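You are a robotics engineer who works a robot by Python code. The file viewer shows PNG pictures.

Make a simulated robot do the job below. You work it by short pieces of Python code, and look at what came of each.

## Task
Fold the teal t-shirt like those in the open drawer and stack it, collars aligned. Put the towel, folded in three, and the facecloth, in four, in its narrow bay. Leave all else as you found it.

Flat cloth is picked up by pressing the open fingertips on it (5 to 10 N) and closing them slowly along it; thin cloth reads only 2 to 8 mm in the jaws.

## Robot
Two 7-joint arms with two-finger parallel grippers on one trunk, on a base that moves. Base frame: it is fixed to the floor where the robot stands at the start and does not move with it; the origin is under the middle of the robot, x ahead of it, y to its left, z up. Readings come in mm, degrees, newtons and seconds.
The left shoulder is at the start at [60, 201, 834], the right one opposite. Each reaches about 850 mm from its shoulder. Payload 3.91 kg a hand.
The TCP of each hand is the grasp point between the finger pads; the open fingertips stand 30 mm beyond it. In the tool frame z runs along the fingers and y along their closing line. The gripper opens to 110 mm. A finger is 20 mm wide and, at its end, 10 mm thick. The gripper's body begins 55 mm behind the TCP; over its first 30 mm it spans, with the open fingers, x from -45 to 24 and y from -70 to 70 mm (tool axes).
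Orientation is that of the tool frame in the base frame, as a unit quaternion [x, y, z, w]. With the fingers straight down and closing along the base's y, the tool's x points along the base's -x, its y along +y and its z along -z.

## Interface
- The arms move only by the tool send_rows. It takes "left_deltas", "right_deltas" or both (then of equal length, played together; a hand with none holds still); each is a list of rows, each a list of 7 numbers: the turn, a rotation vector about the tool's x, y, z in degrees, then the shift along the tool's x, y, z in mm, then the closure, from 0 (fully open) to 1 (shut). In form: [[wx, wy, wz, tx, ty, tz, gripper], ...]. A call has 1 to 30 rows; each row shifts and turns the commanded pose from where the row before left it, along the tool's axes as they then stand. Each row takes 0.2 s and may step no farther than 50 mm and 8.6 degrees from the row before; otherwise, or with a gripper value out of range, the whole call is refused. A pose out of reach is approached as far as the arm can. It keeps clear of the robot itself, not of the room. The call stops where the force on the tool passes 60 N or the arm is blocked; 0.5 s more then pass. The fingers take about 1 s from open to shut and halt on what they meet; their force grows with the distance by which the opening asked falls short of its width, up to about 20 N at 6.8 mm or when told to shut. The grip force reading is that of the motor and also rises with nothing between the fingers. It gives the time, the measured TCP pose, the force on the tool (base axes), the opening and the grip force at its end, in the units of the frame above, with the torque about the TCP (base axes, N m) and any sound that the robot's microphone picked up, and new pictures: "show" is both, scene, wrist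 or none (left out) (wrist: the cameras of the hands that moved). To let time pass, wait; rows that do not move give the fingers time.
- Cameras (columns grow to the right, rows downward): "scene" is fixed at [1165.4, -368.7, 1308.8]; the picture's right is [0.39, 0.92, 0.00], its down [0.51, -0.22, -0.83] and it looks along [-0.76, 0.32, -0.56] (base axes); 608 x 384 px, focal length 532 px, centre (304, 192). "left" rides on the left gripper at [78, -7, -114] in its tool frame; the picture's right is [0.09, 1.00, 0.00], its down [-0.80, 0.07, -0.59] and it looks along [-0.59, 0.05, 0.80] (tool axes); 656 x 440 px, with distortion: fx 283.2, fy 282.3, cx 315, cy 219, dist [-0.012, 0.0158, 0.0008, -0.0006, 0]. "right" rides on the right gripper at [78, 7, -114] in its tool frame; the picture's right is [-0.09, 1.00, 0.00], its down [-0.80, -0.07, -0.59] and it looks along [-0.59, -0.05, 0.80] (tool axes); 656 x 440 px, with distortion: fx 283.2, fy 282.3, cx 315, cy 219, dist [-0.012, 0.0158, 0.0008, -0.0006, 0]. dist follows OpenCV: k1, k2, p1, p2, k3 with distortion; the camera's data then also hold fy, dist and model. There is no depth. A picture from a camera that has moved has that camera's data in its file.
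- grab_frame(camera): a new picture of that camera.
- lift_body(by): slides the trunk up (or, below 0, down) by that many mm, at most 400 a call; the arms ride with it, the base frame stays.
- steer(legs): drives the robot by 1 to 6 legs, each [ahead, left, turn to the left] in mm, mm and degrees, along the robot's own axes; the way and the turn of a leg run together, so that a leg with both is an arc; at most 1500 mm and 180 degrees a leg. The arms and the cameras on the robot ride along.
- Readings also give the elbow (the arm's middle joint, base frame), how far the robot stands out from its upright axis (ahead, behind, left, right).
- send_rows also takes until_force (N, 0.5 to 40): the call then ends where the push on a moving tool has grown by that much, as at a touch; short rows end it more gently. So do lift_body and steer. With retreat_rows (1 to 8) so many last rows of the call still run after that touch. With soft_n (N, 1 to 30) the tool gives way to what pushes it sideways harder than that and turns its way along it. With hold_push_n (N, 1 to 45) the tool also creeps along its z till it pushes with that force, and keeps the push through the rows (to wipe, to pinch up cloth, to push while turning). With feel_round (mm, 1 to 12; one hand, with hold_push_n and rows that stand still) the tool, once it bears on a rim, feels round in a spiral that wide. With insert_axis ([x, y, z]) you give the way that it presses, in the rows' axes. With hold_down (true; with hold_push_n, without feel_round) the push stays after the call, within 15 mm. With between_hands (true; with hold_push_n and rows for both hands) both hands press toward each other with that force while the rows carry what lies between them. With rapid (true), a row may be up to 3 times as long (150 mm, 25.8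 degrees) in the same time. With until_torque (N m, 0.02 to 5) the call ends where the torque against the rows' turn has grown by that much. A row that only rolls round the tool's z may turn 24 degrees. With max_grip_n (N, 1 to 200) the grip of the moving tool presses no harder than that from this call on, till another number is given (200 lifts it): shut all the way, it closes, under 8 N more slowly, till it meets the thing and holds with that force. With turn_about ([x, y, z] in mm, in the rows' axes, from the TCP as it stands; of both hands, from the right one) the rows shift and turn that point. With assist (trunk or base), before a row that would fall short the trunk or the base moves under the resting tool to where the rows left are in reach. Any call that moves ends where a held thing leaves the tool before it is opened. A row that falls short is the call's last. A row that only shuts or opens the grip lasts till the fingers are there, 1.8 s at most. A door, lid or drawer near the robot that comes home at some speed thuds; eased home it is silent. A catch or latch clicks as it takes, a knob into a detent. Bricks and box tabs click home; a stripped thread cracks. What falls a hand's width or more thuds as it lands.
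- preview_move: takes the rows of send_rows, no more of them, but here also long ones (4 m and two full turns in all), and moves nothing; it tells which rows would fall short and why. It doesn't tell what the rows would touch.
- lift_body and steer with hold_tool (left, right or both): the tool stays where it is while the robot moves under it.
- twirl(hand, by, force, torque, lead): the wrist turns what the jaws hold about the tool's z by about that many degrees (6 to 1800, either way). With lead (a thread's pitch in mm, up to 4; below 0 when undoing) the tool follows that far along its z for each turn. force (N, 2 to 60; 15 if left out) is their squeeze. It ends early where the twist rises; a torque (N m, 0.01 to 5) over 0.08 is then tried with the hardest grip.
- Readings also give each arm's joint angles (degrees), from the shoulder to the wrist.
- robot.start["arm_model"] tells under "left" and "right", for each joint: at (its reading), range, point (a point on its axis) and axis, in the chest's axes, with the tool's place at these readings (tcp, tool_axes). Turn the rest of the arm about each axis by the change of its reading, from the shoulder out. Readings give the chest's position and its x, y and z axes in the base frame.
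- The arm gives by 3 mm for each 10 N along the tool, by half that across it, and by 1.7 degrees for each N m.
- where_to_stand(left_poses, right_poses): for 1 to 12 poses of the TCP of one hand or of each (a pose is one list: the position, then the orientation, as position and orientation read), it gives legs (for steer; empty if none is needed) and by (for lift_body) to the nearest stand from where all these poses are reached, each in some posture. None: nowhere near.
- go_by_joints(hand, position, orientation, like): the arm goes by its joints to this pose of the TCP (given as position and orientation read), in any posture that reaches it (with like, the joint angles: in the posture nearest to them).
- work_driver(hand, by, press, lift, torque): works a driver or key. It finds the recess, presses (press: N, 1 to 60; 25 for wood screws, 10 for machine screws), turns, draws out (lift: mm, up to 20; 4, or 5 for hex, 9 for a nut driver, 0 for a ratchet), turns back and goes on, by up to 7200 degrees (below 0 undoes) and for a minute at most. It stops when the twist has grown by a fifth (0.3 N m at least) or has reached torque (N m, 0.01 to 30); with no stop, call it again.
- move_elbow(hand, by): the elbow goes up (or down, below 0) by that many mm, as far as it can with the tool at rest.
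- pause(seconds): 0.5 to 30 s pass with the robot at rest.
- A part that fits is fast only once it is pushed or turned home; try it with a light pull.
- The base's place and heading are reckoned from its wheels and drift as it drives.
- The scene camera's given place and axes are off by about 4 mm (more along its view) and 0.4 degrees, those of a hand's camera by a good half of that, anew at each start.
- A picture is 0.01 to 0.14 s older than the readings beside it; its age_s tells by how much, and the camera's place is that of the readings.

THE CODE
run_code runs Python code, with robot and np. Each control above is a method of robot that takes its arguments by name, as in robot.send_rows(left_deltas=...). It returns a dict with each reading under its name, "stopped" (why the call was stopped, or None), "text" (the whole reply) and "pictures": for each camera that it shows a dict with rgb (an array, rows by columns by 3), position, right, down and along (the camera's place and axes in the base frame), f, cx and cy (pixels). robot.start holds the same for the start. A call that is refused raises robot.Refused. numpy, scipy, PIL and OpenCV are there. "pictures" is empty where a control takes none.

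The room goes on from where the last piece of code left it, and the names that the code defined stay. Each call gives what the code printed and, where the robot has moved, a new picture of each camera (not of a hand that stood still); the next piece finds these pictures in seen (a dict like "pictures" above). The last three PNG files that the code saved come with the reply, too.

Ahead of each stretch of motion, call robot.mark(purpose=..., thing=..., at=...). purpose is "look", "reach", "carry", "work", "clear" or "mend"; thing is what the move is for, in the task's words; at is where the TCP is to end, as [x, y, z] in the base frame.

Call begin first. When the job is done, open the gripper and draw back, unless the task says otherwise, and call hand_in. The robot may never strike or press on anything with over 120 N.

Request:
begin()

```text
The code runs in /workdir/runs/start0.
clock: 0.0
left_position: [419.0, 151.7, 1022.4]
left_orientation: [0.0, 1.0, 0.0, 0.0]
left_force: [0.0, 0.0, 0.0]
left_moment: [0.0, 0.0, 0.0]
left_finger_gap: 109.9
left_grip_force: 0.1
left_joint angles: [-26.3, 15.5, 0.9, 69.4, -18.6, 103.8, 24.1]
left_elbow: [141.0, 276.0, 1153.0]
right_position: [368.3, -250.7, 956.4]
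right_orientation: [0.0, 1.0, 0.0, 0.0]
right_force: [0.0, 0.0, 0.0]
right_moment: [0.0, 0.0, 0.0]
right_finger_gap: 109.9
right_grip_force: 0.0
right_joint angles: [-5.6, 0.4, 6.7, 91.9, -19.6, 92.0, 12.3]
right_elbow: [62.0, -317.0, 1151.0]
trunk travel left (down, up): [-278.0, 312.0]
robot x, y, heading: [-1.2, -1.6, 0.1]
stands out: [470.0, 290.0, 350.0, 380.0]
chest position: [1.0, -0.2, 833.5]
chest axes: [[1.0, 0.0, -0.0013], [0.0, 1.0, 0.0002], [0.0013, -0.0002, 1.0]]
at 0 s; pictures: scene, right, left
```

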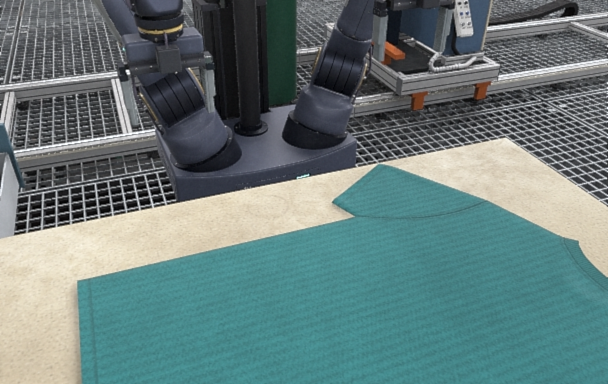

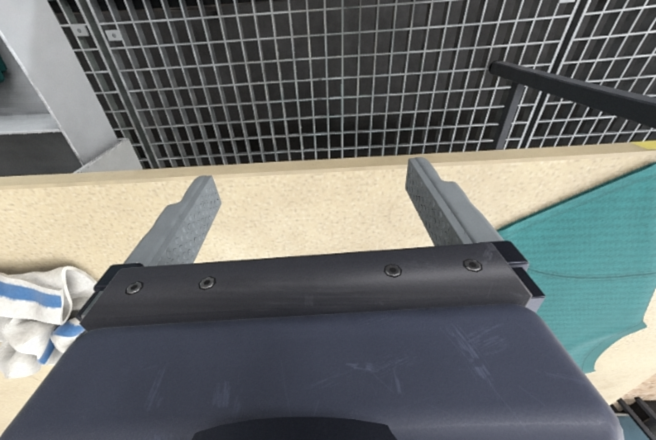

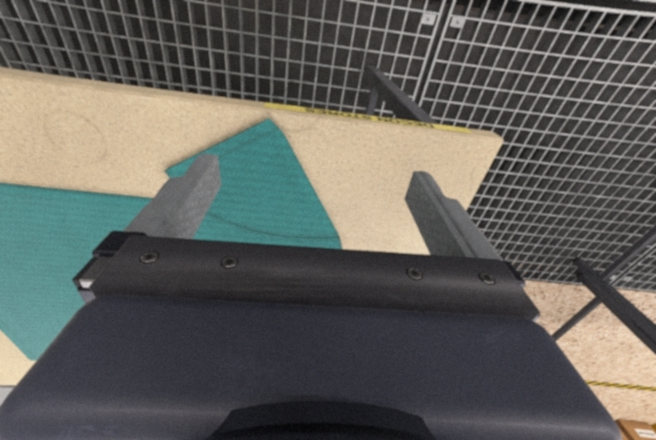

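```python
import numpy as np, cv2, json
from PIL import Image
s=robot.start
print(s.keys())
for k,v in s['pictures'].items():
    print(k,{a:(b if a!='rgb' else b.shape) for a,b in v.items()})
print(s['arm_model'])
for k,v in s['pictures'].items():
    im=Image.fromarray(v['rgb']); 
    if k!='scene': im=im.rotate(180)
    im.resize((im.width*2,im.height*2),Image.LANCZOS).save(f'{k}0.png')
```

```text
dict_keys(['stopped', 'text', 'clock', 'left_position', 'left_orientation', 'left_force', 'left_moment', 'left_finger_gap', 'left_grip_force', 'left_joint angles', 'left_elbow', 'right_position', 'right_orientation', 'right_force', 'right_moment', 'right_finger_gap', 'right_grip_force', 'right_joint angles', 'right_elbow', 'trunk travel left (down, up)', 'robot x, y, heading', 'stands out', 'chest position', 'chest axes', 'pictures', 'arm_model'])
scene {'position': array([1165.4, -368.7, 1308.8]), 'right': array([0.3892, 0.9212, 0.    ]), 'down': array([ 0.5142, -0.2172, -0.8297]), 'along': array([-0.7643,  0.3229, -0.5582]), 'f': 532.3, 'cx': 304.0, 'cy': 192.0, 'age_s': 0.029, 'rgb': (384, 608, 3)}
right {'position': array([ 291.3, -244.5, 1070.4]), 'right': array([8.760e-02, 9.961e-01, 7.000e-04]), 'down': array([ 0.8012, -0.0709,  0.5943]), 'along': array([ 0.5921, -0.0515, -0.8043]), 'f': 283.2, 'cx': 315.0, 'cy': 219.0, 'fy': 282.3, 'dist': array([-0.012 ,  0.0158,  0.0008, -0.0006,  0.    ]), 'model': 'radial', 'age_s': 0.048, 'rgb': (440, 656, 3)}
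left {'position': array([ 341.1,  144.4, 1135.8]), 'right': array([-8.800e-02,  9.962e-01,  5.000e-04]), 'down': array([0.8007, 0.0704, 0.595 ]), 'along': array([ 0.5926,  0.0528, -0.8038]), 'f': 283.2, 'cx': 315.0, 'cy': 219.0, 'fy': 282.3, 'dist': array([-0.012 ,  0.0158,  0.0008, -0.0006,  0.    ]), 'model': 'radial', 'age_s': 0.036, 'rgb': (440, 656, 3)}
{'left': {'at': [-26.33, 15.48, 0.88, 69.42, -18.62, 103.8, 24.06], 'range': [[-129.0, 129.0], [-84.0, 118.0], [-147.0, 147.0], [2.0, 152.0], [-164.0, 164.0], [-115.0, 115.0], [-172.0, 172.0]], 'point': [[59.1, 146.4, -150.9], [58.9, 201.6, 0.3], [83.0, 223.9, 96.2], [139.3, 275.8, 320.1], [227.8, 236.2, 344.1], [415.7, 152.1, 395.2], [415.9, 152.1, 325.2]], 'axis': [[-0.0012, 0.3431, 0.9393], [0.4439, 0.8419, -0.307], [-0.2379, -0.2195, -0.9462], [0.4572, 0.8342, -0.3085], [-0.8859, 0.3965, -0.2408], [0.4082, 0.9129, 0.0014], [-0.0027, -0.0003, 1.0]], 'slides': [False, False, False, False, False, False, False], 'tcp': [416.3, 152.2, 190.2], 'tool_axes': [[-1.0, 0.0005, -0.0027], [0.0005, 1.0, 0.0003], [0.0027, 0.0003, -1.0]]}, 'right': {'at': [-5.55, 0.39, 6.72, 91.92, -19.61, 91.96, 12.33], 'range': [[-129.0, 129.0], [-84.0, 118.0], [-147.0, 147.0], [2.0, 152.0], [-164.0, 164.0], [-115.0, 115.0], [-172.0, 172.0]], 'point': [[59.1, -146.1, -150.8], [58.9, -201.2, 0.3], [59.5, -235.9, 95.6], [60.8, -316.8, 318.0], [158.3, -295.5, 321.6], [365.4, -250.3, 329.3], [365.5, -250.2, 259.3]], 'axis': [[0.0012, 0.3427, -0.9395], [-0.0972, 0.935, 0.3409], [0.0056, -0.342, 0.9397], [-0.213, 0.9177, 0.3353], [0.9763, 0.2133, 0.0362], [-0.2135, 0.9769, -0.0002], [0.002, 0.0003, -1.0]], 'slides': [False, False, False, False, False, False, False], 'tcp': [365.8, -250.2, 124.3], 'tool_axes': [[-1.0, 0.0001, -0.002], [0.0001, 1.0, 0.0003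], [0.002, 0.0003, -1.0]]}}
at 0 s; pictures: scene0.png, right0.png, left0.png
```

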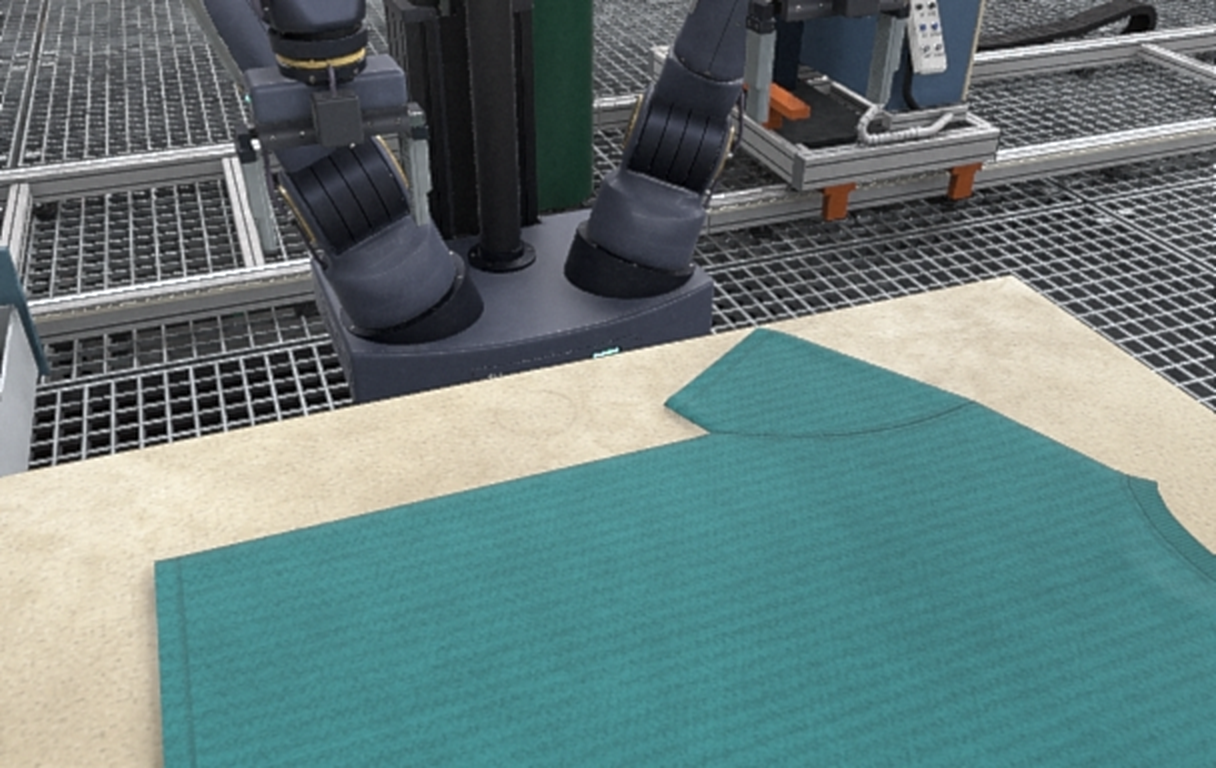

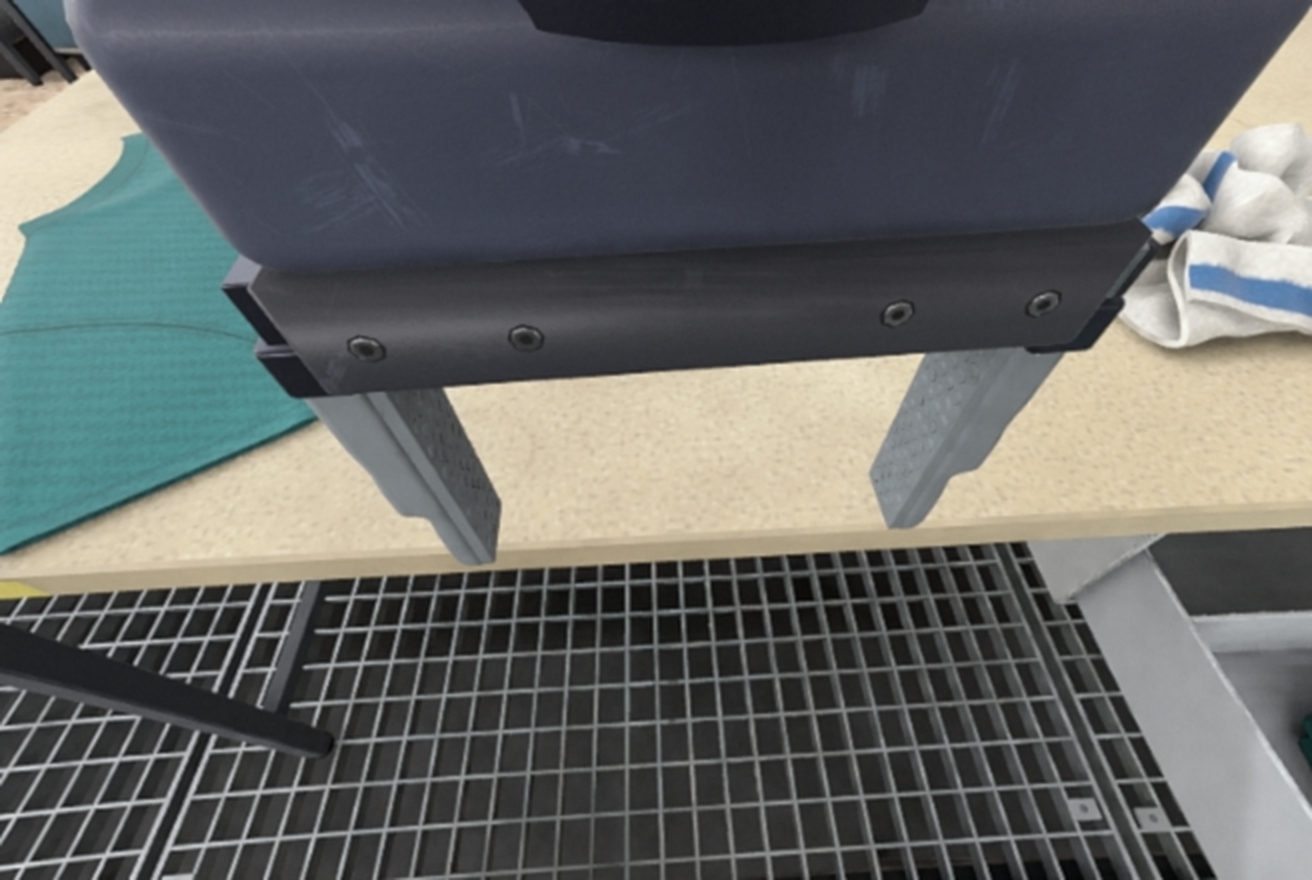

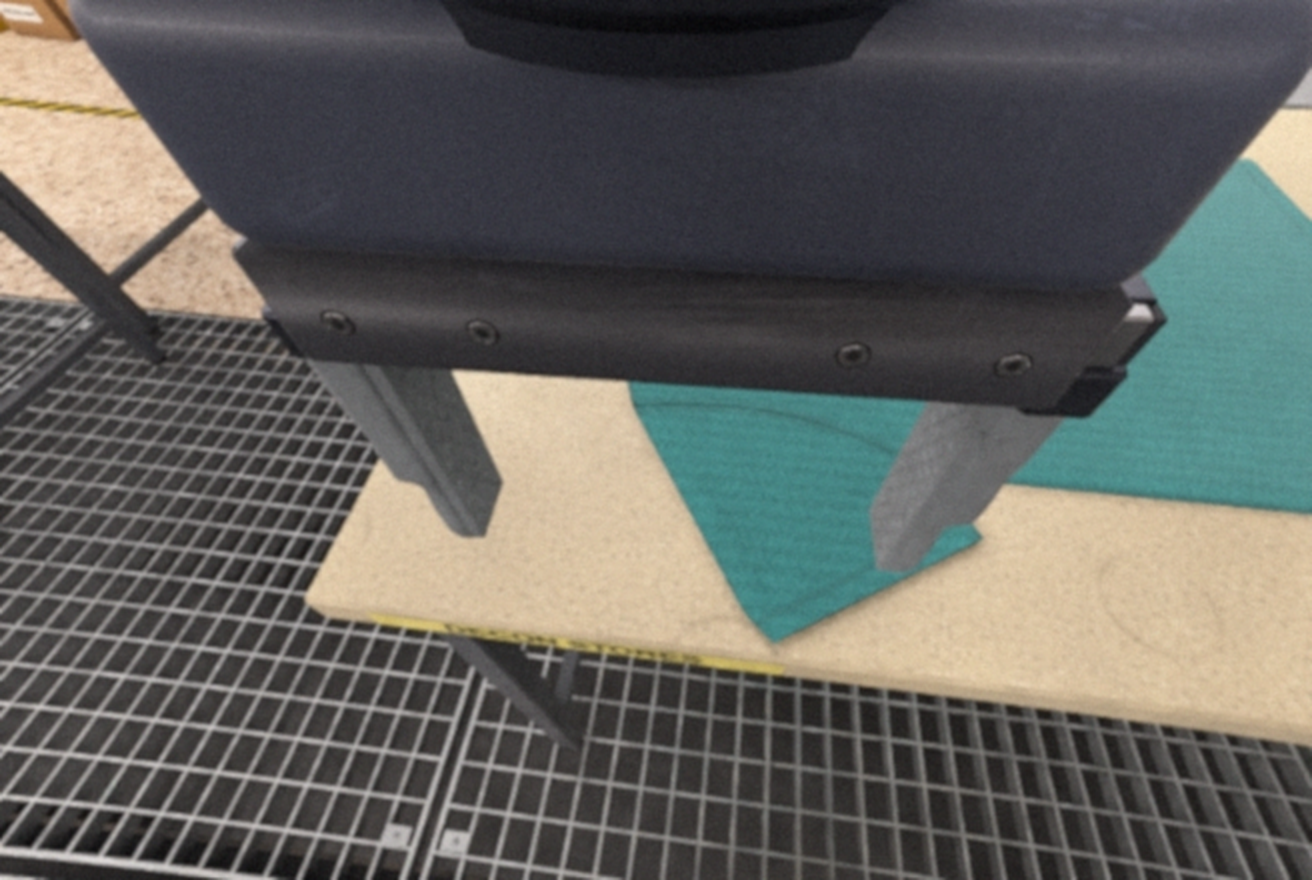

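```python
from scipy.spatial.transform import Rotation as R, Slerp
def ray(cam,u,v):
    if 'dist' in cam:
        K=np.array([[cam['f'],0,cam['cx']],[0,cam['fy'],cam['cy']],[0,0,1.]])
        p=cv2.undistortPoints(np.array([[[u,v]]],float),K,np.array(cam['dist']))[0,0]
    else: p=[(u-cam['cx'])/cam['f'],(v-cam['cy'])/cam['f']]
    d=cam['along']+p[0]*cam['right']+p[1]*cam['down']
    return np.array(cam['position'],float),d/np.linalg.norm(d)
def onz(cam,u,v,z):
    o,d=ray(cam,u,v); return o+d*(z-o[2])/d[2]
def proj(cam,P):
    P=np.atleast_2d(P).astype(float)-cam['position']
    z=P@cam['along']; x=P@cam['right']/z; y=P@cam['down']/z
    if 'dist' in cam:
        k1,k2,p1,p2,k3=cam['dist']; r2=x*x+y*y; f=1+k1*r2+k2*r2*r2+k3*r2**3
        x,y=x*f+2*p1*x*y+p2*(r2+2*x*x), y*f+p1*(r2+2*y*y)+2*p2*x*y
    uv=np.stack([cam['cx']+cam['f']*x,cam['cy']+cam.get('fy',cam['f'])*y],1)
    uv[z<=1]=-1e4
    return uv
def tri(*obs):
    A=np.zeros((3,3));b=np.zeros(3);rs=[]
    for c,u,v in obs:
        o,d=ray(c,u,v);M=np.eye(3)-np.outer(d,d);A+=M;b+=M@o;rs.append((o,M))
    p=np.linalg.solve(A,b)
    return p.round(1),[round(float(np.linalg.norm(M@(p-o))),1) for o,M in rs]
def ortho(cam,z,xr,yr,s=1.0,grid=50,name=None,pts=None):
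    # top view: picture up = +x, picture right = -y
    H=int((xr[1]-xr[0])*s);W=int((yr[1]-yr[0])*s)
    X=xr[1]-(np.arange(H)+.5)/s;Y=yr[1]-(np.arange(W)+.5)/s
    XX,YY=np.meshgrid(X,Y,indexing='ij')
    uv=proj(cam,np.stack([XX.ravel(),YY.ravel(),np.full(XX.size,z)],1)).reshape(H,W,2).astype(np.float32)
    im=cv2.remap(cam['rgb'],uv[...,0],uv[...,1],cv2.INTER_CUBIC)
    if grid:
        ov=im.copy()
        for x in range(int(np.ceil(xr[0]/grid))*grid,int(xr[1])+1,grid):
            r=int((xr[1]-x)*s);cv2.line(ov,(0,r),(W,r),(255,0,0),1)
        for y in range(int(np.ceil(yr[0]/grid))*grid,int(yr[1])+1,grid):
            c=int((yr[1]-y)*s);cv2.line(ov,(c,0),(c,H),(255,0,0),1)
        im=cv2.addWeighted(ov,.25,im,.75,0)
        for x in range(int(np.ceil(xr[0]/grid))*grid,int(xr[1])+1,grid):
            cv2.putText(im,str(x),(2,int((xr[1]-x)*s)-2),0,.4,(255,40,40),1,cv2.LINE_AA)
        for y in range(int(np.ceil(yr[0]/grid))*grid,int(yr[1])+1,grid):
            cv2.putText(im,str(y),(int((yr[1]-y)*s)+2,H-4),0,.4,(255,40,40),1,cv2.LINE_AA)
    if pts is not None:
        for p in pts: cv2.circle(im,(int((yr[1]-p[1])*s),int((xr[1]-p[0])*s)),3,(255,255,0),-1)
    if name: Image.fromarray(im).save(name)
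    return im
P0=s['pictures']
def rl(u,v): return (655-(u-.5)/2, 439-(v-.5)/2)   # from 2x rotated picture
sc=P0['scene'];L=P0['left'];Rr=P0['right']
print(tri((sc,380,164),(L,*rl(775,641))))
print(tri((sc,332.5,202),(L,*rl(982,540))))
print(tri((sc,505,138),(L,*rl(308,598))))
print(tri((sc,578,240.5),(Rr,*rl(20,228))))
```

```text
(array([444. ,  94.4, 802.6]), [5.3, 5.3])
(array([521.4, -40.1, 802.4]), [5.0, 5.0])
(array([446.4, 378.8, 801. ]), [3.3, 3.3])
(array([751.4, 253.1, 799.9]), [1.5, 1.5])
at 0 s; pictures: none, as the robot has not moved
```

```python
TZ=800
ortho(sc,802,(350,1200),(-900,500),s=0.9,grid=100,name='a.png')
ortho(Rr,802,(150,1400),(-1200,500),s=0.7,grid=100,name='b.png')
ortho(L,802,(150,1400),(-1200,500),s=0.7,grid=100,name='c.png');
```

```text
at 0 s; pictures: a.png, b.png, c.png
```

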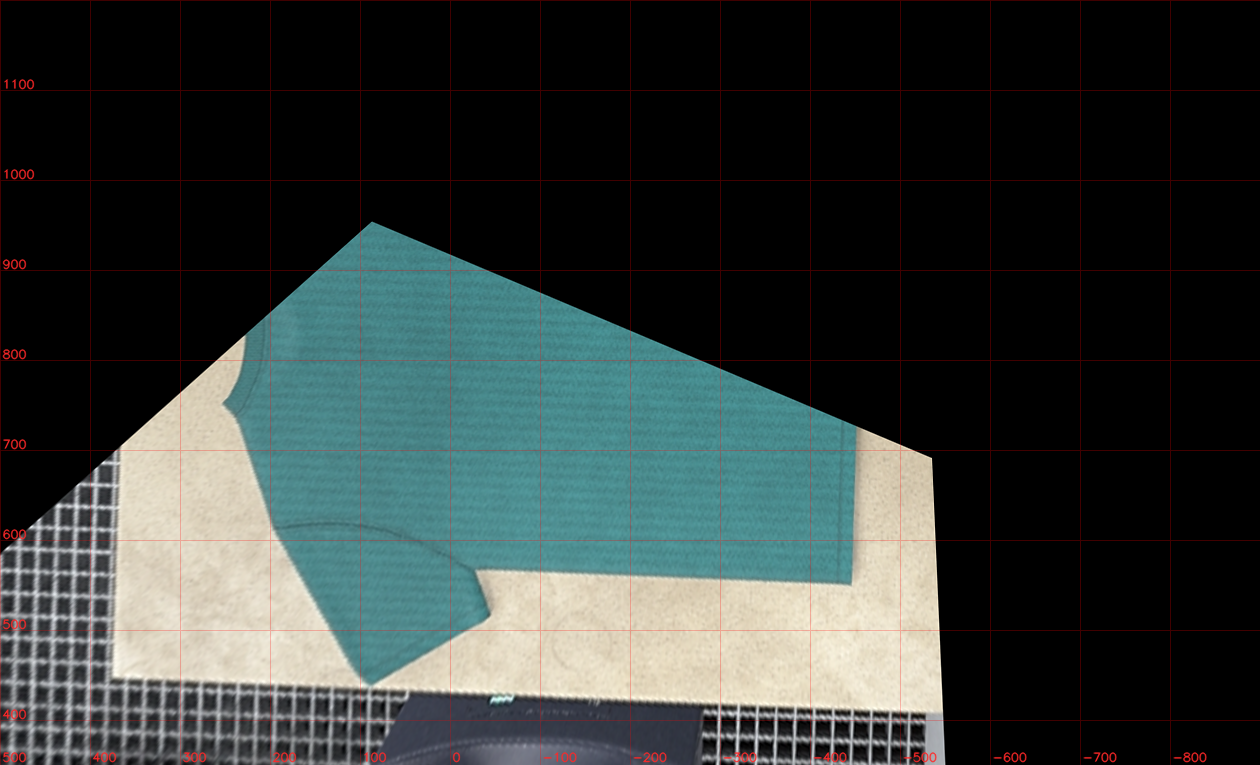

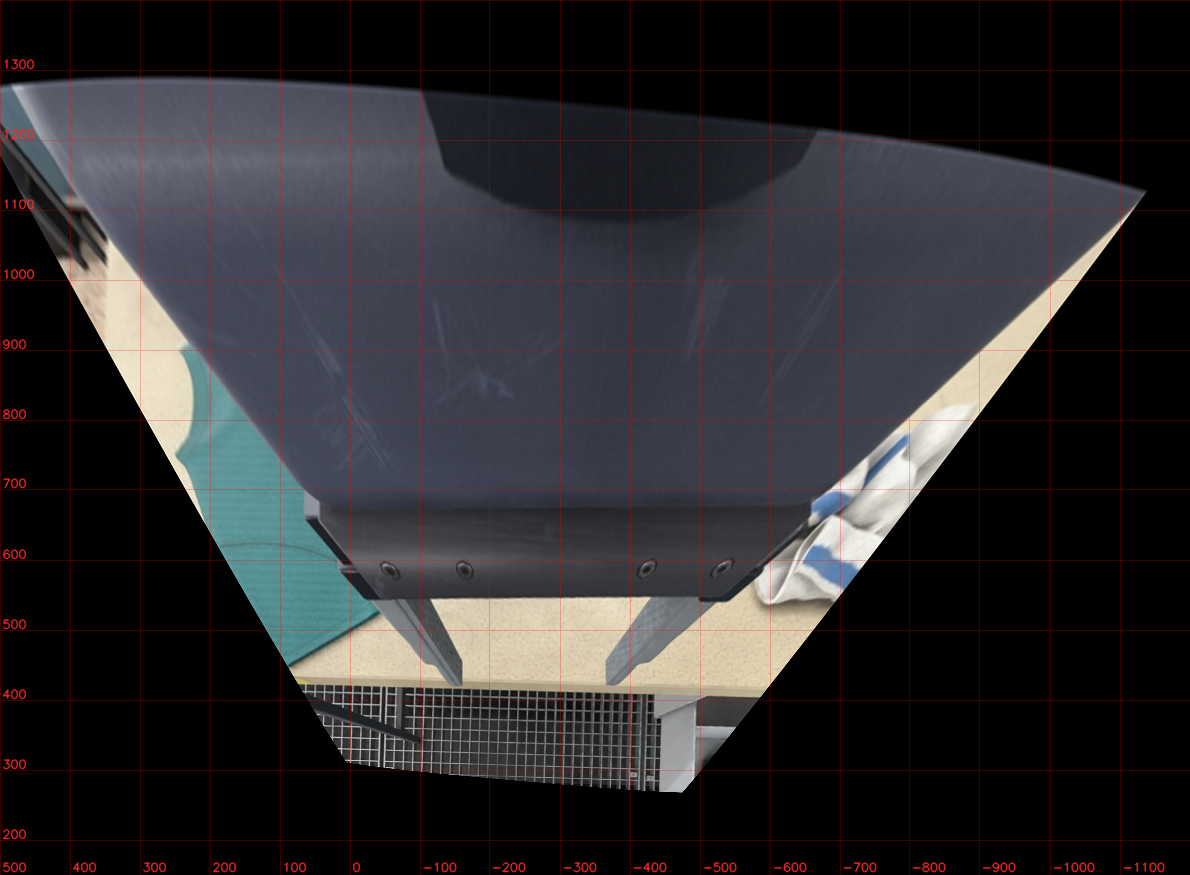

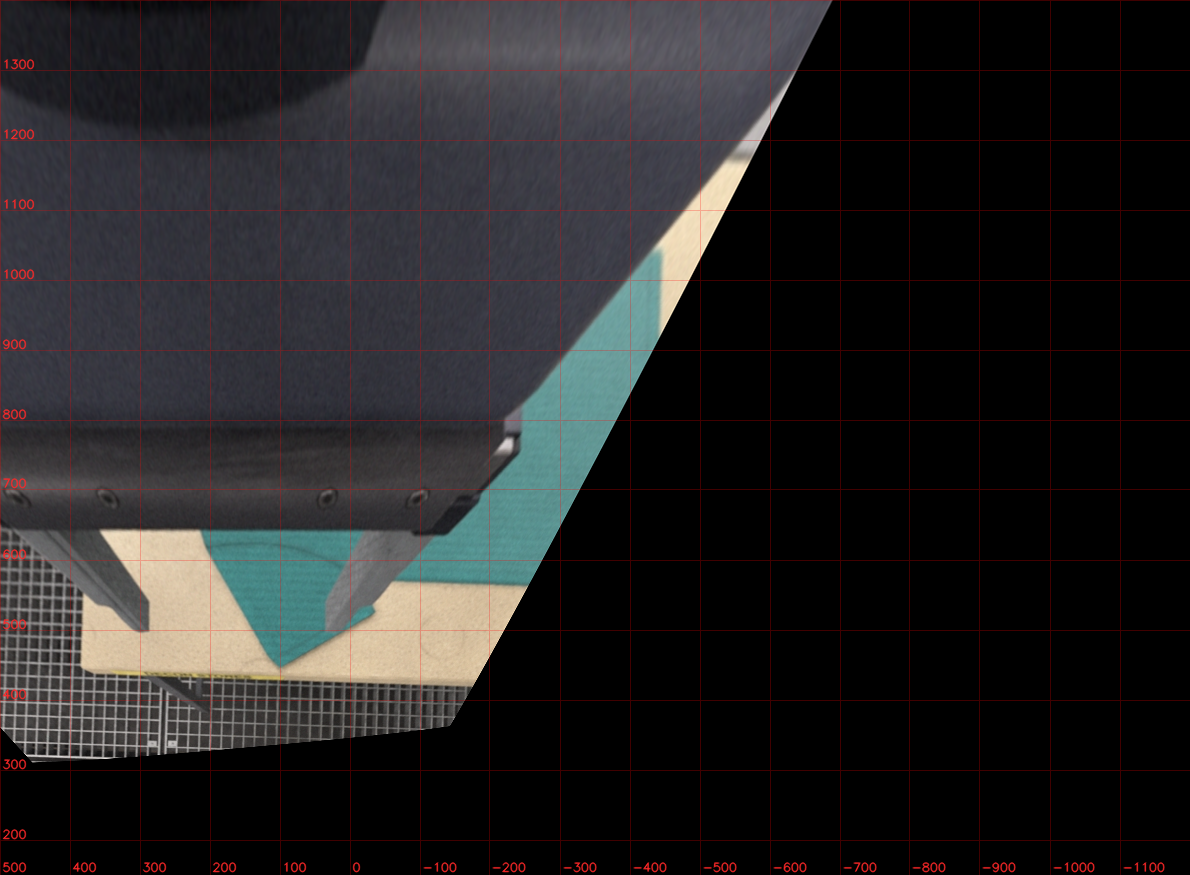

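```python
ST={k:v for k,v in robot.start.items()}
def upd(r):
    for k,v in r.items():
        if k not in('pictures',): ST[k]=v
    return r
DOWN=R.from_quat([0,1,0,0])
def ori(yaw=0,pitch=0,roll=0):
    # yaw about base z; pitch>0: fingers point forward (along yawed +x); roll>0: fingers point to the yawed +y
    return R.from_euler('z',yaw,degrees=True)*R.from_euler('y',-pitch,degrees=True)*R.from_euler('x',roll,degrees=True)*DOWN
def cur(h): return np.array(ST[h+'_position'],float),R.from_quat(ST[h+'_orientation'])
GR={'left':0.,'right':0.}
def to_rows(h,poses,start=None):
    p,r=start or cur(h);rows=[]
    for q,rr,g in poses:
        t=r.inv().apply(np.array(q)-p);w=(r.inv()*rr).as_rotvec(degrees=True)
        rows.append([*map(float,w),*map(float,t),float(np.clip(g,0,1))]);p,r=np.array(q,float),rr
    return rows
def path(h,wps,start=None,smooth=0):
    """wps: list of (pos, rot or None, grip or None); returns dense samples and cost"""
    p,r=start or cur(h);g=GR[h]
    P=[p];Rs=[r];G=[g]
    for w in wps:
        P.append(np.array(w[0],float));Rs.append(w[1] if len(w)>1 and w[1] is not None else Rs[-1]);G.append(w[2] if len(w)>2 and w[2] is not None else G[-1])
    return np.array(P),Rs,np.array(G)
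def plan(spec,step=40,astep=7,ease=True,rnd=0.0,n=None):
    """spec: {hand:wps} with equal numbers of waypoints -> {hand: poses}"""
    D={h:path(h,w) for h,w in spec.items()}
    m=len(next(iter(D.values()))[0])
    c=np.zeros(m-1)
    for P,Rs,G in D.values():
        for i in range(m-1):
            c[i]=max(c[i],np.linalg.norm(P[i+1]-P[i])/step,np.degrees((Rs[i].inv()*Rs[i+1]).magnitude())/astep,abs(G[i+1]-G[i])/0.25,1e-3)
    S=np.r_[0,np.cumsum(c)];T=S[-1]
    N=n or max(1,int(np.ceil(T+(1.5 if ease and T>1.2 else 0))))
    w=np.ones(N)
    if ease and N>=3: w[0]=.5;w[-1]=.35
    if ease and N>=5: w[-2]=.75
    u=np.cumsum(w)/w.sum()*T
    out={}
    for h,(P,Rs,G) in D.items():
        sl=Slerp(S,R.concatenate(Rs));L=[]
        f=lambda t:np.array([np.interp(t,S,P[:,k]) for k in range(3)])
        for t in u:
            t=min(t,T);a=min(rnd,t,T-t)
            q=np.mean([f(t+a*k) for k in np.linspace(-1,1,9)],0)
            L.append((q,sl(t),np.interp(t,S,G)))
        out[h]=L
    return out
def brief(r,hs=('left','right')):
    print('t',r.get('clock'),'stopped:',r.get('stopped'))
    for h in hs:
        if h+'_position' in r: print(' ',h,r[h+'_position'],np.round(r[h+'_orientation'],3).tolist(),'F',r[h+'_force'],'gap',r[h+'_finger_gap'],'gf',r[h+'_grip_force'],'J',r[h+'_joint angles'],'elb',r[h+'_elbow'])
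def play(pl,quiet=False,**kw):
    rows={h:to_rows(h,L) for h,L in pl.items()}
    N=len(next(iter(rows.values())))
    for i in range(0,N,30):
        r=upd(robot.send_rows(**{h+'_deltas':v[i:i+30] for h,v in rows.items()},**kw))
        for h,v in rows.items(): GR[h]=v[min(i+29,N-1)][6]
        if r['stopped']: break
    if not quiet: brief(r,list(pl))
    return r
def prev(pl):
    rows={h:to_rows(h,L) for h,L in pl.items()}
    for h in rows:
        v=rows[h]
        if len(v)>30:
            k=int(np.ceil(len(v)/30));L=pl[h];L2=L[k-1::k]
            if len(L)%k: L2=L2+[L[-1]]
            rows[h]=to_rows(h,L2)
    r=robot.preview_move(**{h+'_deltas':v for h,v in rows.items()});print(r['text']);return r
def go(spec,step=40,astep=7,rnd=1.0,**kw): return play(plan(spec,step,astep,rnd=rnd),**kw)
def snap(c,name=None,sc=2):
    r=robot.grab_frame(camera=c);v=r['pictures'][c]
    if name: show(v,name,sc)
    return v
def show(v,name,sc=2):
    im=Image.fromarray(v['rgb'])
    if 'dist' in v: im=im.rotate(180)
    im.resize((int(im.width*sc),int(im.height*sc)),Image.LANCZOS).save(name)
pl=plan({'right':[((250,-560,1200),ori(-75,5))]})
prev(pl)
q=lambda r:list(map(float,r.as_quat()))
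print(robot.where_to_stand(left_poses=[[1050,200,830]+q(ori(0,0))],right_poses=[[1030,-430,830]+q(ori(0,0))])['text'])
print(robot.where_to_stand(left_poses=[[1180,100,830]+q(ori(0,30))],right_poses=[[1030,-430,830]+q(ori(0,30))])['text'])
```

```text
right hand would fall short: row 9, 10, 11, 12, 13 (row 9: joint 6 at its end (1 is at the shoulder); short by 36.0 mm and 6.0 degrees; the last pose is in reach with the trunk moved by 150.0 mm; with assist the robot looks for a place from which the rows are in reach)
legs: [[450.0, -75.0, 0.0]]
by: 300.0
legs: [[450.0, -75.0, 0.0], [0.0, 0.0, -15.0]]
by: 300.0
at 0 s; pictures: scene
```

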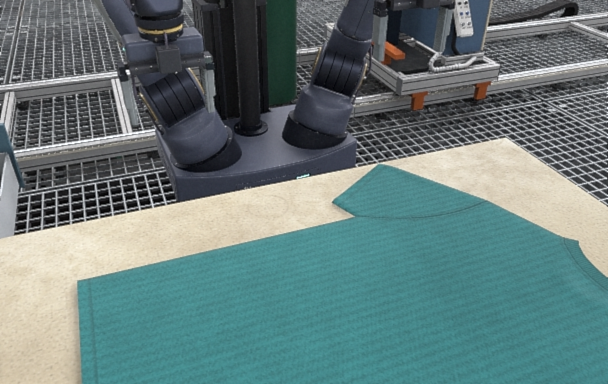

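```python
for z in (620,660,700):
    print(z,onz(sc,175,178,z).round(),onz(sc,355,142,z).round(),onz(sc,265,169,z).round(),onz(sc,250,128,z).round())
AM=robot.start['arm_model']
def fk(h,qd):
    m=AM[h];Rt=np.eye(3);t=np.zeros(3);pts=[]
    for i in range(7):
        a=np.array(m['axis'][i]);a=a/np.linalg.norm(a);p=np.array(m['point'][i])
        pts.append(Rt@p+t)
        Ri=R.from_rotvec(a*np.radians(qd[i]-m['at'][i])).as_matrix()
        t=t+Rt@(p-Ri@p);Rt=Rt@Ri
    return Rt@np.array(m['tcp'])+t,Rt@np.array(m['tool_axes']).T,np.array(pts)
from scipy.optimize import least_squares
def ik(h,p,r,chest,yaw=0,q0=None,tries=4):
    m=AM[h];rg=np.array(m['range']);Rc=R.from_euler('z',yaw,degrees=True)
    pc=Rc.inv().apply(np.array(p,float)-chest);rc=(Rc.inv()*r).as_matrix()
    q0=np.array(q0 if q0 is not None else m['at']);best=None;rs=np.random.RandomState(0)
    for k in range(tries):
        qi=np.clip(q0+(rs.randn(7)*35 if k else 0),rg[:,0]+4,rg[:,1]-4)
        def f(x):
            a,b,_=fk(h,x);return np.r_[a-pc,R.from_matrix(b.T@rc).as_rotvec(degrees=True)*3,(x-q0)*0.002]
        s_=least_squares(f,qi,bounds=(rg[:,0]+3,rg[:,1]-3),max_nfev=60)
        e=np.linalg.norm(s_.fun[:6])
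        if best is None or e<best[0]: best=(e,s_.x)
        if e<1: break
    return round(best[0],1),best[1].round()
for zc in (1034,1084,1140):
  for pit in (0,20,35):
    xs=[x for x in range(600,900,20) if ik('left',[x,150,830],ori(0,pit),np.array([0,0,zc]),tries=1)[0]<2]
    print(zc,pit,max(xs) if xs else None)
```

```text
620 [  45. -233.  620.] [ 53. 250. 620.] [ 91. -20. 620.] [-135.   15.  620.]
660 [ 110. -241.  660.] [118. 214. 660.] [153. -40. 660.] [-60.  -7. 660.]
700 [ 175. -249.  700.] [183. 178. 700.] [215. -60. 700.] [ 16. -29. 700.]
1034 0 700
1034 20 760
1034 35 820
1084 0 700
1084 20 760
1084 35 820
1140 0 700
1140 20 760
1140 35 800
at 0 s; pictures: none, as the robot has not moved
```

```python
robot.mark(purpose='look',thing='the open drawer',at=[280,-560,1220])
r=upd(robot.lift_body(by=290));brief(r)
hiL=snap('left');hiR=snap('right')
pl=plan({'right':[((280,-560,1220),ori(-80,5))]})
prev(pl)
r=play(pl);print(r['text'])
look1=snap('right','a.png')
show(hiL,'b.png',1.5);show(hiR,'c.png',1.5)
```

```text
t 4.0 stopped: None
  left [419.2, 151.8, 1312.0] [0.0, 1.0, 0.001, -0.001] F [-0.1, 0.0, -0.2] gap 109.9 gf 0.1 J [-26.4, 15.5, 0.7, 69.6, -18.5, 103.7, 24.0] elb [141.0, 275.0, 1444.0]
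  right [369.2, -250.7, 1245.2] [0.0, 1.0, 0.001, -0.001] F [0.0, 0.1, -0.1] gap 109.9 gf 0.1 J [-6.4, 0.5, 5.7, 92.1, -19.6, 91.7, 12.3] elb [63.0, -317.0, 1442.0]
every row is in reach
t 7.9 stopped: None
  right [278.1, -559.1, 1222.5] [0.642, 0.766, -0.028, 0.033] F [-0.2, 0.1, -0.1] gap 109.9 gf 0.0 J [21.5, -0.6, -23.3, 78.8, -17.0, 83.1, 34.1] elb [57.0, -316.0, 1442.0]
clock: 7.9
left_position: [419.3, 151.1, 1312.7]
left_orientation: [0.0, 1.0, 0.001, -0.001]
left_force: [-0.1, -0.1, -0.4]
left_moment: [0.02, -0.01, 0.0]
left_finger_gap: 109.9
left_grip_force: 0.1
left_joint angles: [-26.4, 15.5, 0.7, 69.4, -18.6, 103.8, 24.0]
left_elbow: [141.0, 275.0, 1444.0]
right_position: [278.1, -559.1, 1222.5]
right_orientation: [0.642, 0.766, -0.028, 0.033]
right_force: [-0.2, 0.1, -0.1]
right_moment: [-0.01, -0.03, 0.0]
right_finger_gap: 109.9
right_grip_force: 0.0
right_joint angles: [21.5, -0.6, -23.3, 78.8, -17.0, 83.1, 34.1]
right_elbow: [57.0, -316.0, 1442.0]
right joints allow a turn about the tool's z of: [130.0, -200.0]
trunk travel left (down, up): [-568.0, 22.0]
robot x, y, heading: [-1.2, -1.6, 0.1]
stands out: [470.0, 290.0, 350.0, 600.0]
chest position: [1.3, -0.8, 1123.8]
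chest axes: [[1.0, 0.0, -0.0011], [0.0, 1.0, 0.0007], [0.0011, -0.0007, 1.0]]
at 8 s; pictures: scene, right, left, a.png, b.png, c.png
```

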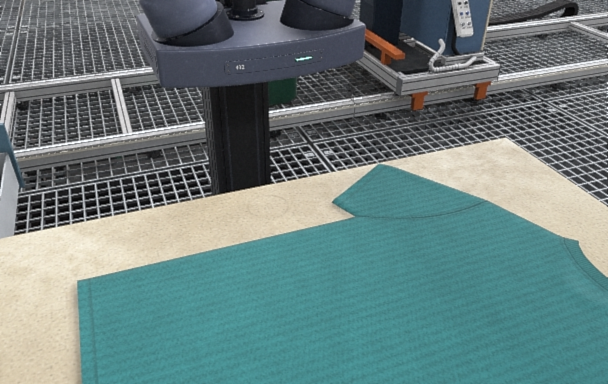

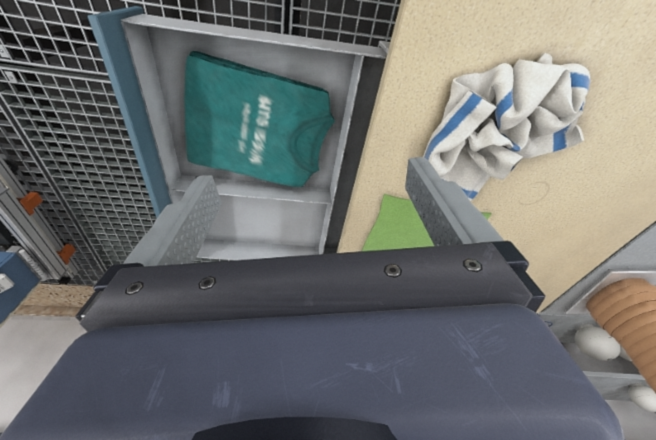

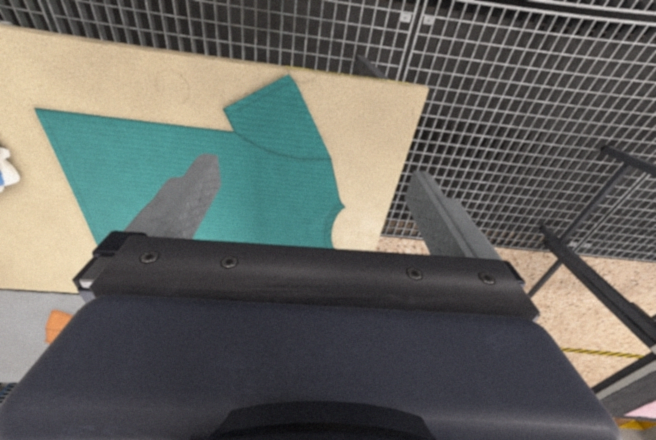

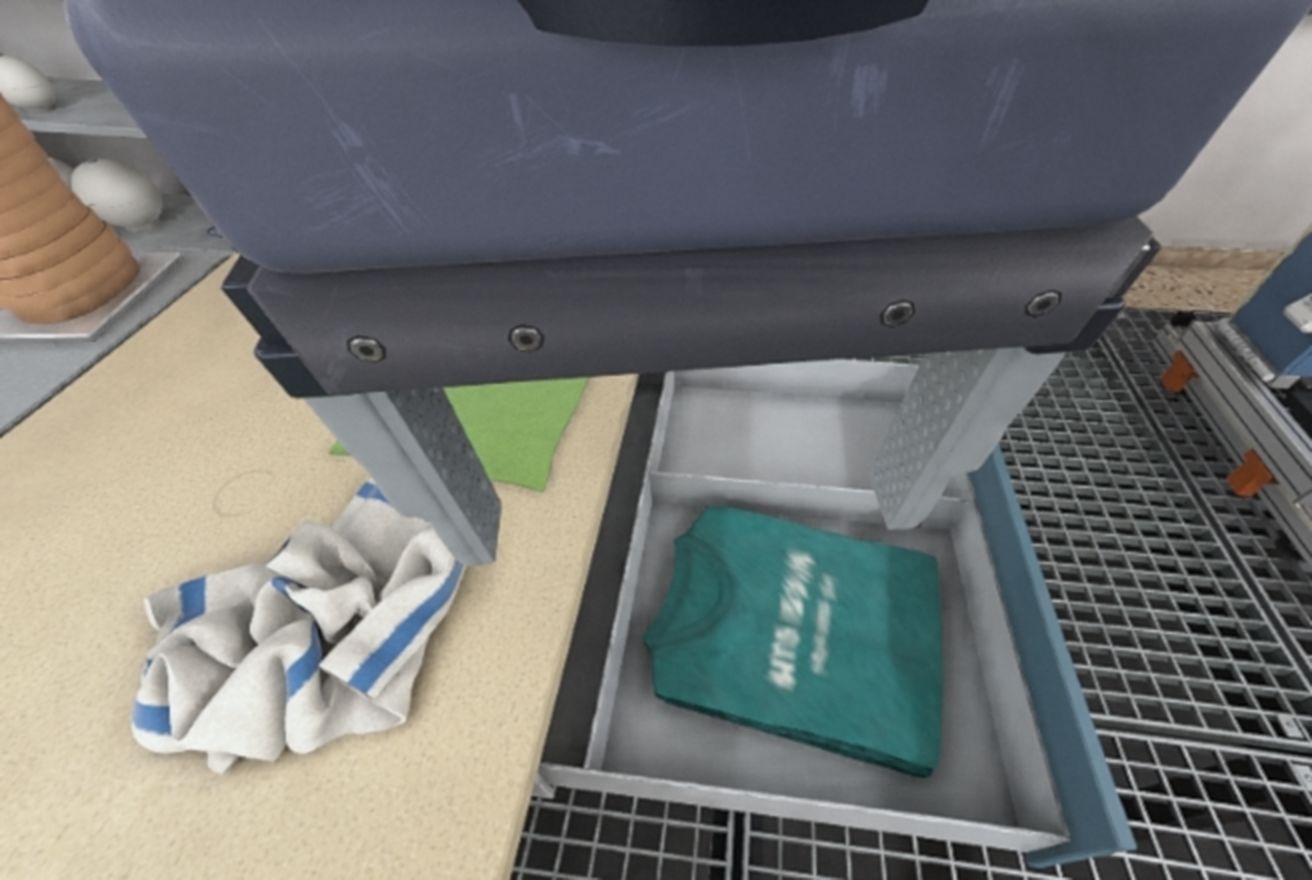

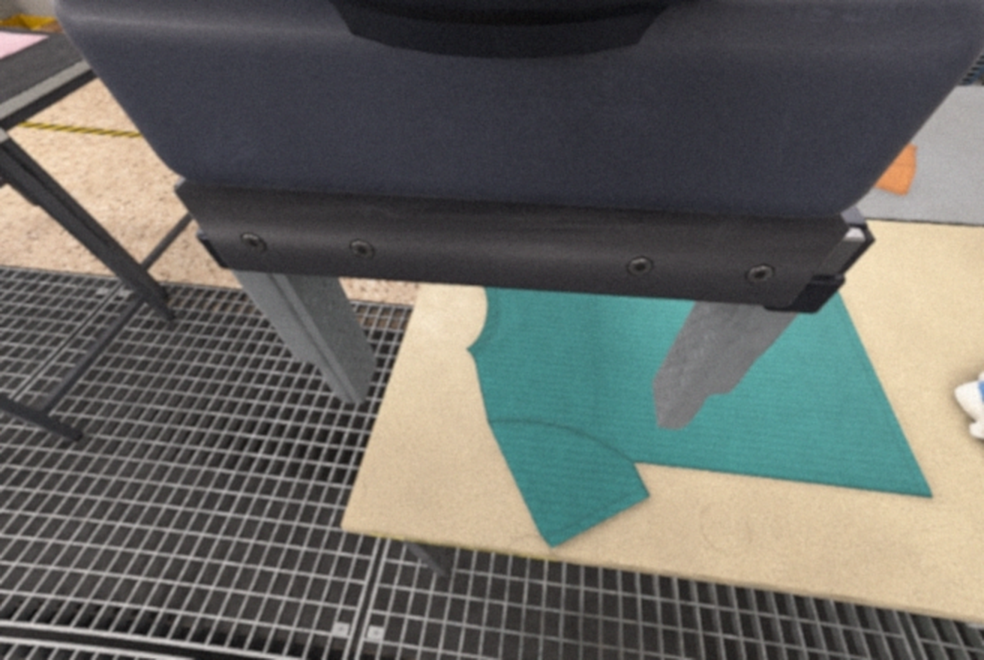

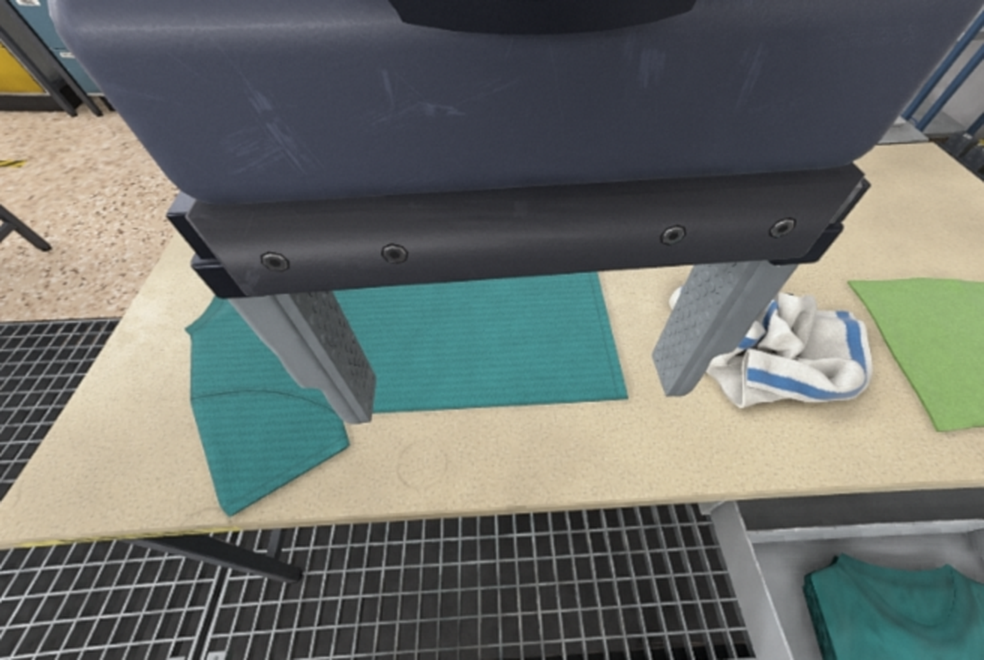

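```python
def crop(v,box,sc,name):
    # box in the upright (rotated) picture, 1x px
    im=Image.fromarray(v['rgb'])
    if 'dist' in v: im=im.rotate(180)
    im=im.crop(box);im=im.resize((int(im.width*sc),int(im.height*sc)),Image.BICUBIC);a=np.array(im)
    for x in range((box[0]//20+1)*20,box[2],20):
        c=int((x+.5-box[0])*sc);cv2.line(a,(c,0),(c,8),(255,0,0),1);cv2.putText(a,str(x),(c-12,20),0,.4,(255,0,0),1,cv2.LINE_AA)
    for y in range((box[1]//20+1)*20,box[3],20):
        c=int((y+.5-box[1])*sc);cv2.line(a,(0,c),(8,c),(255,0,0),1);cv2.putText(a,str(y),(10,c+4),0,.4,(255,0,0),1,cv2.LINE_AA)
    Image.fromarray(a).save(name)
def U(u,v,sc=1,box=(0,0)): return (655-((u+.5)/sc-.5+box[0]),439-((v+.5)/sc-.5+box[1]))
crop(look1,(260,170,580,440),4,'a.png')
crop(hiR,(440,310,656,440),6,'b.png')
nsc=snap('scene')
crop(nsc,(100,0,400,200),4,'c.png')
```

```text
at 8 s; pictures: a.png, b.png, c.png
```

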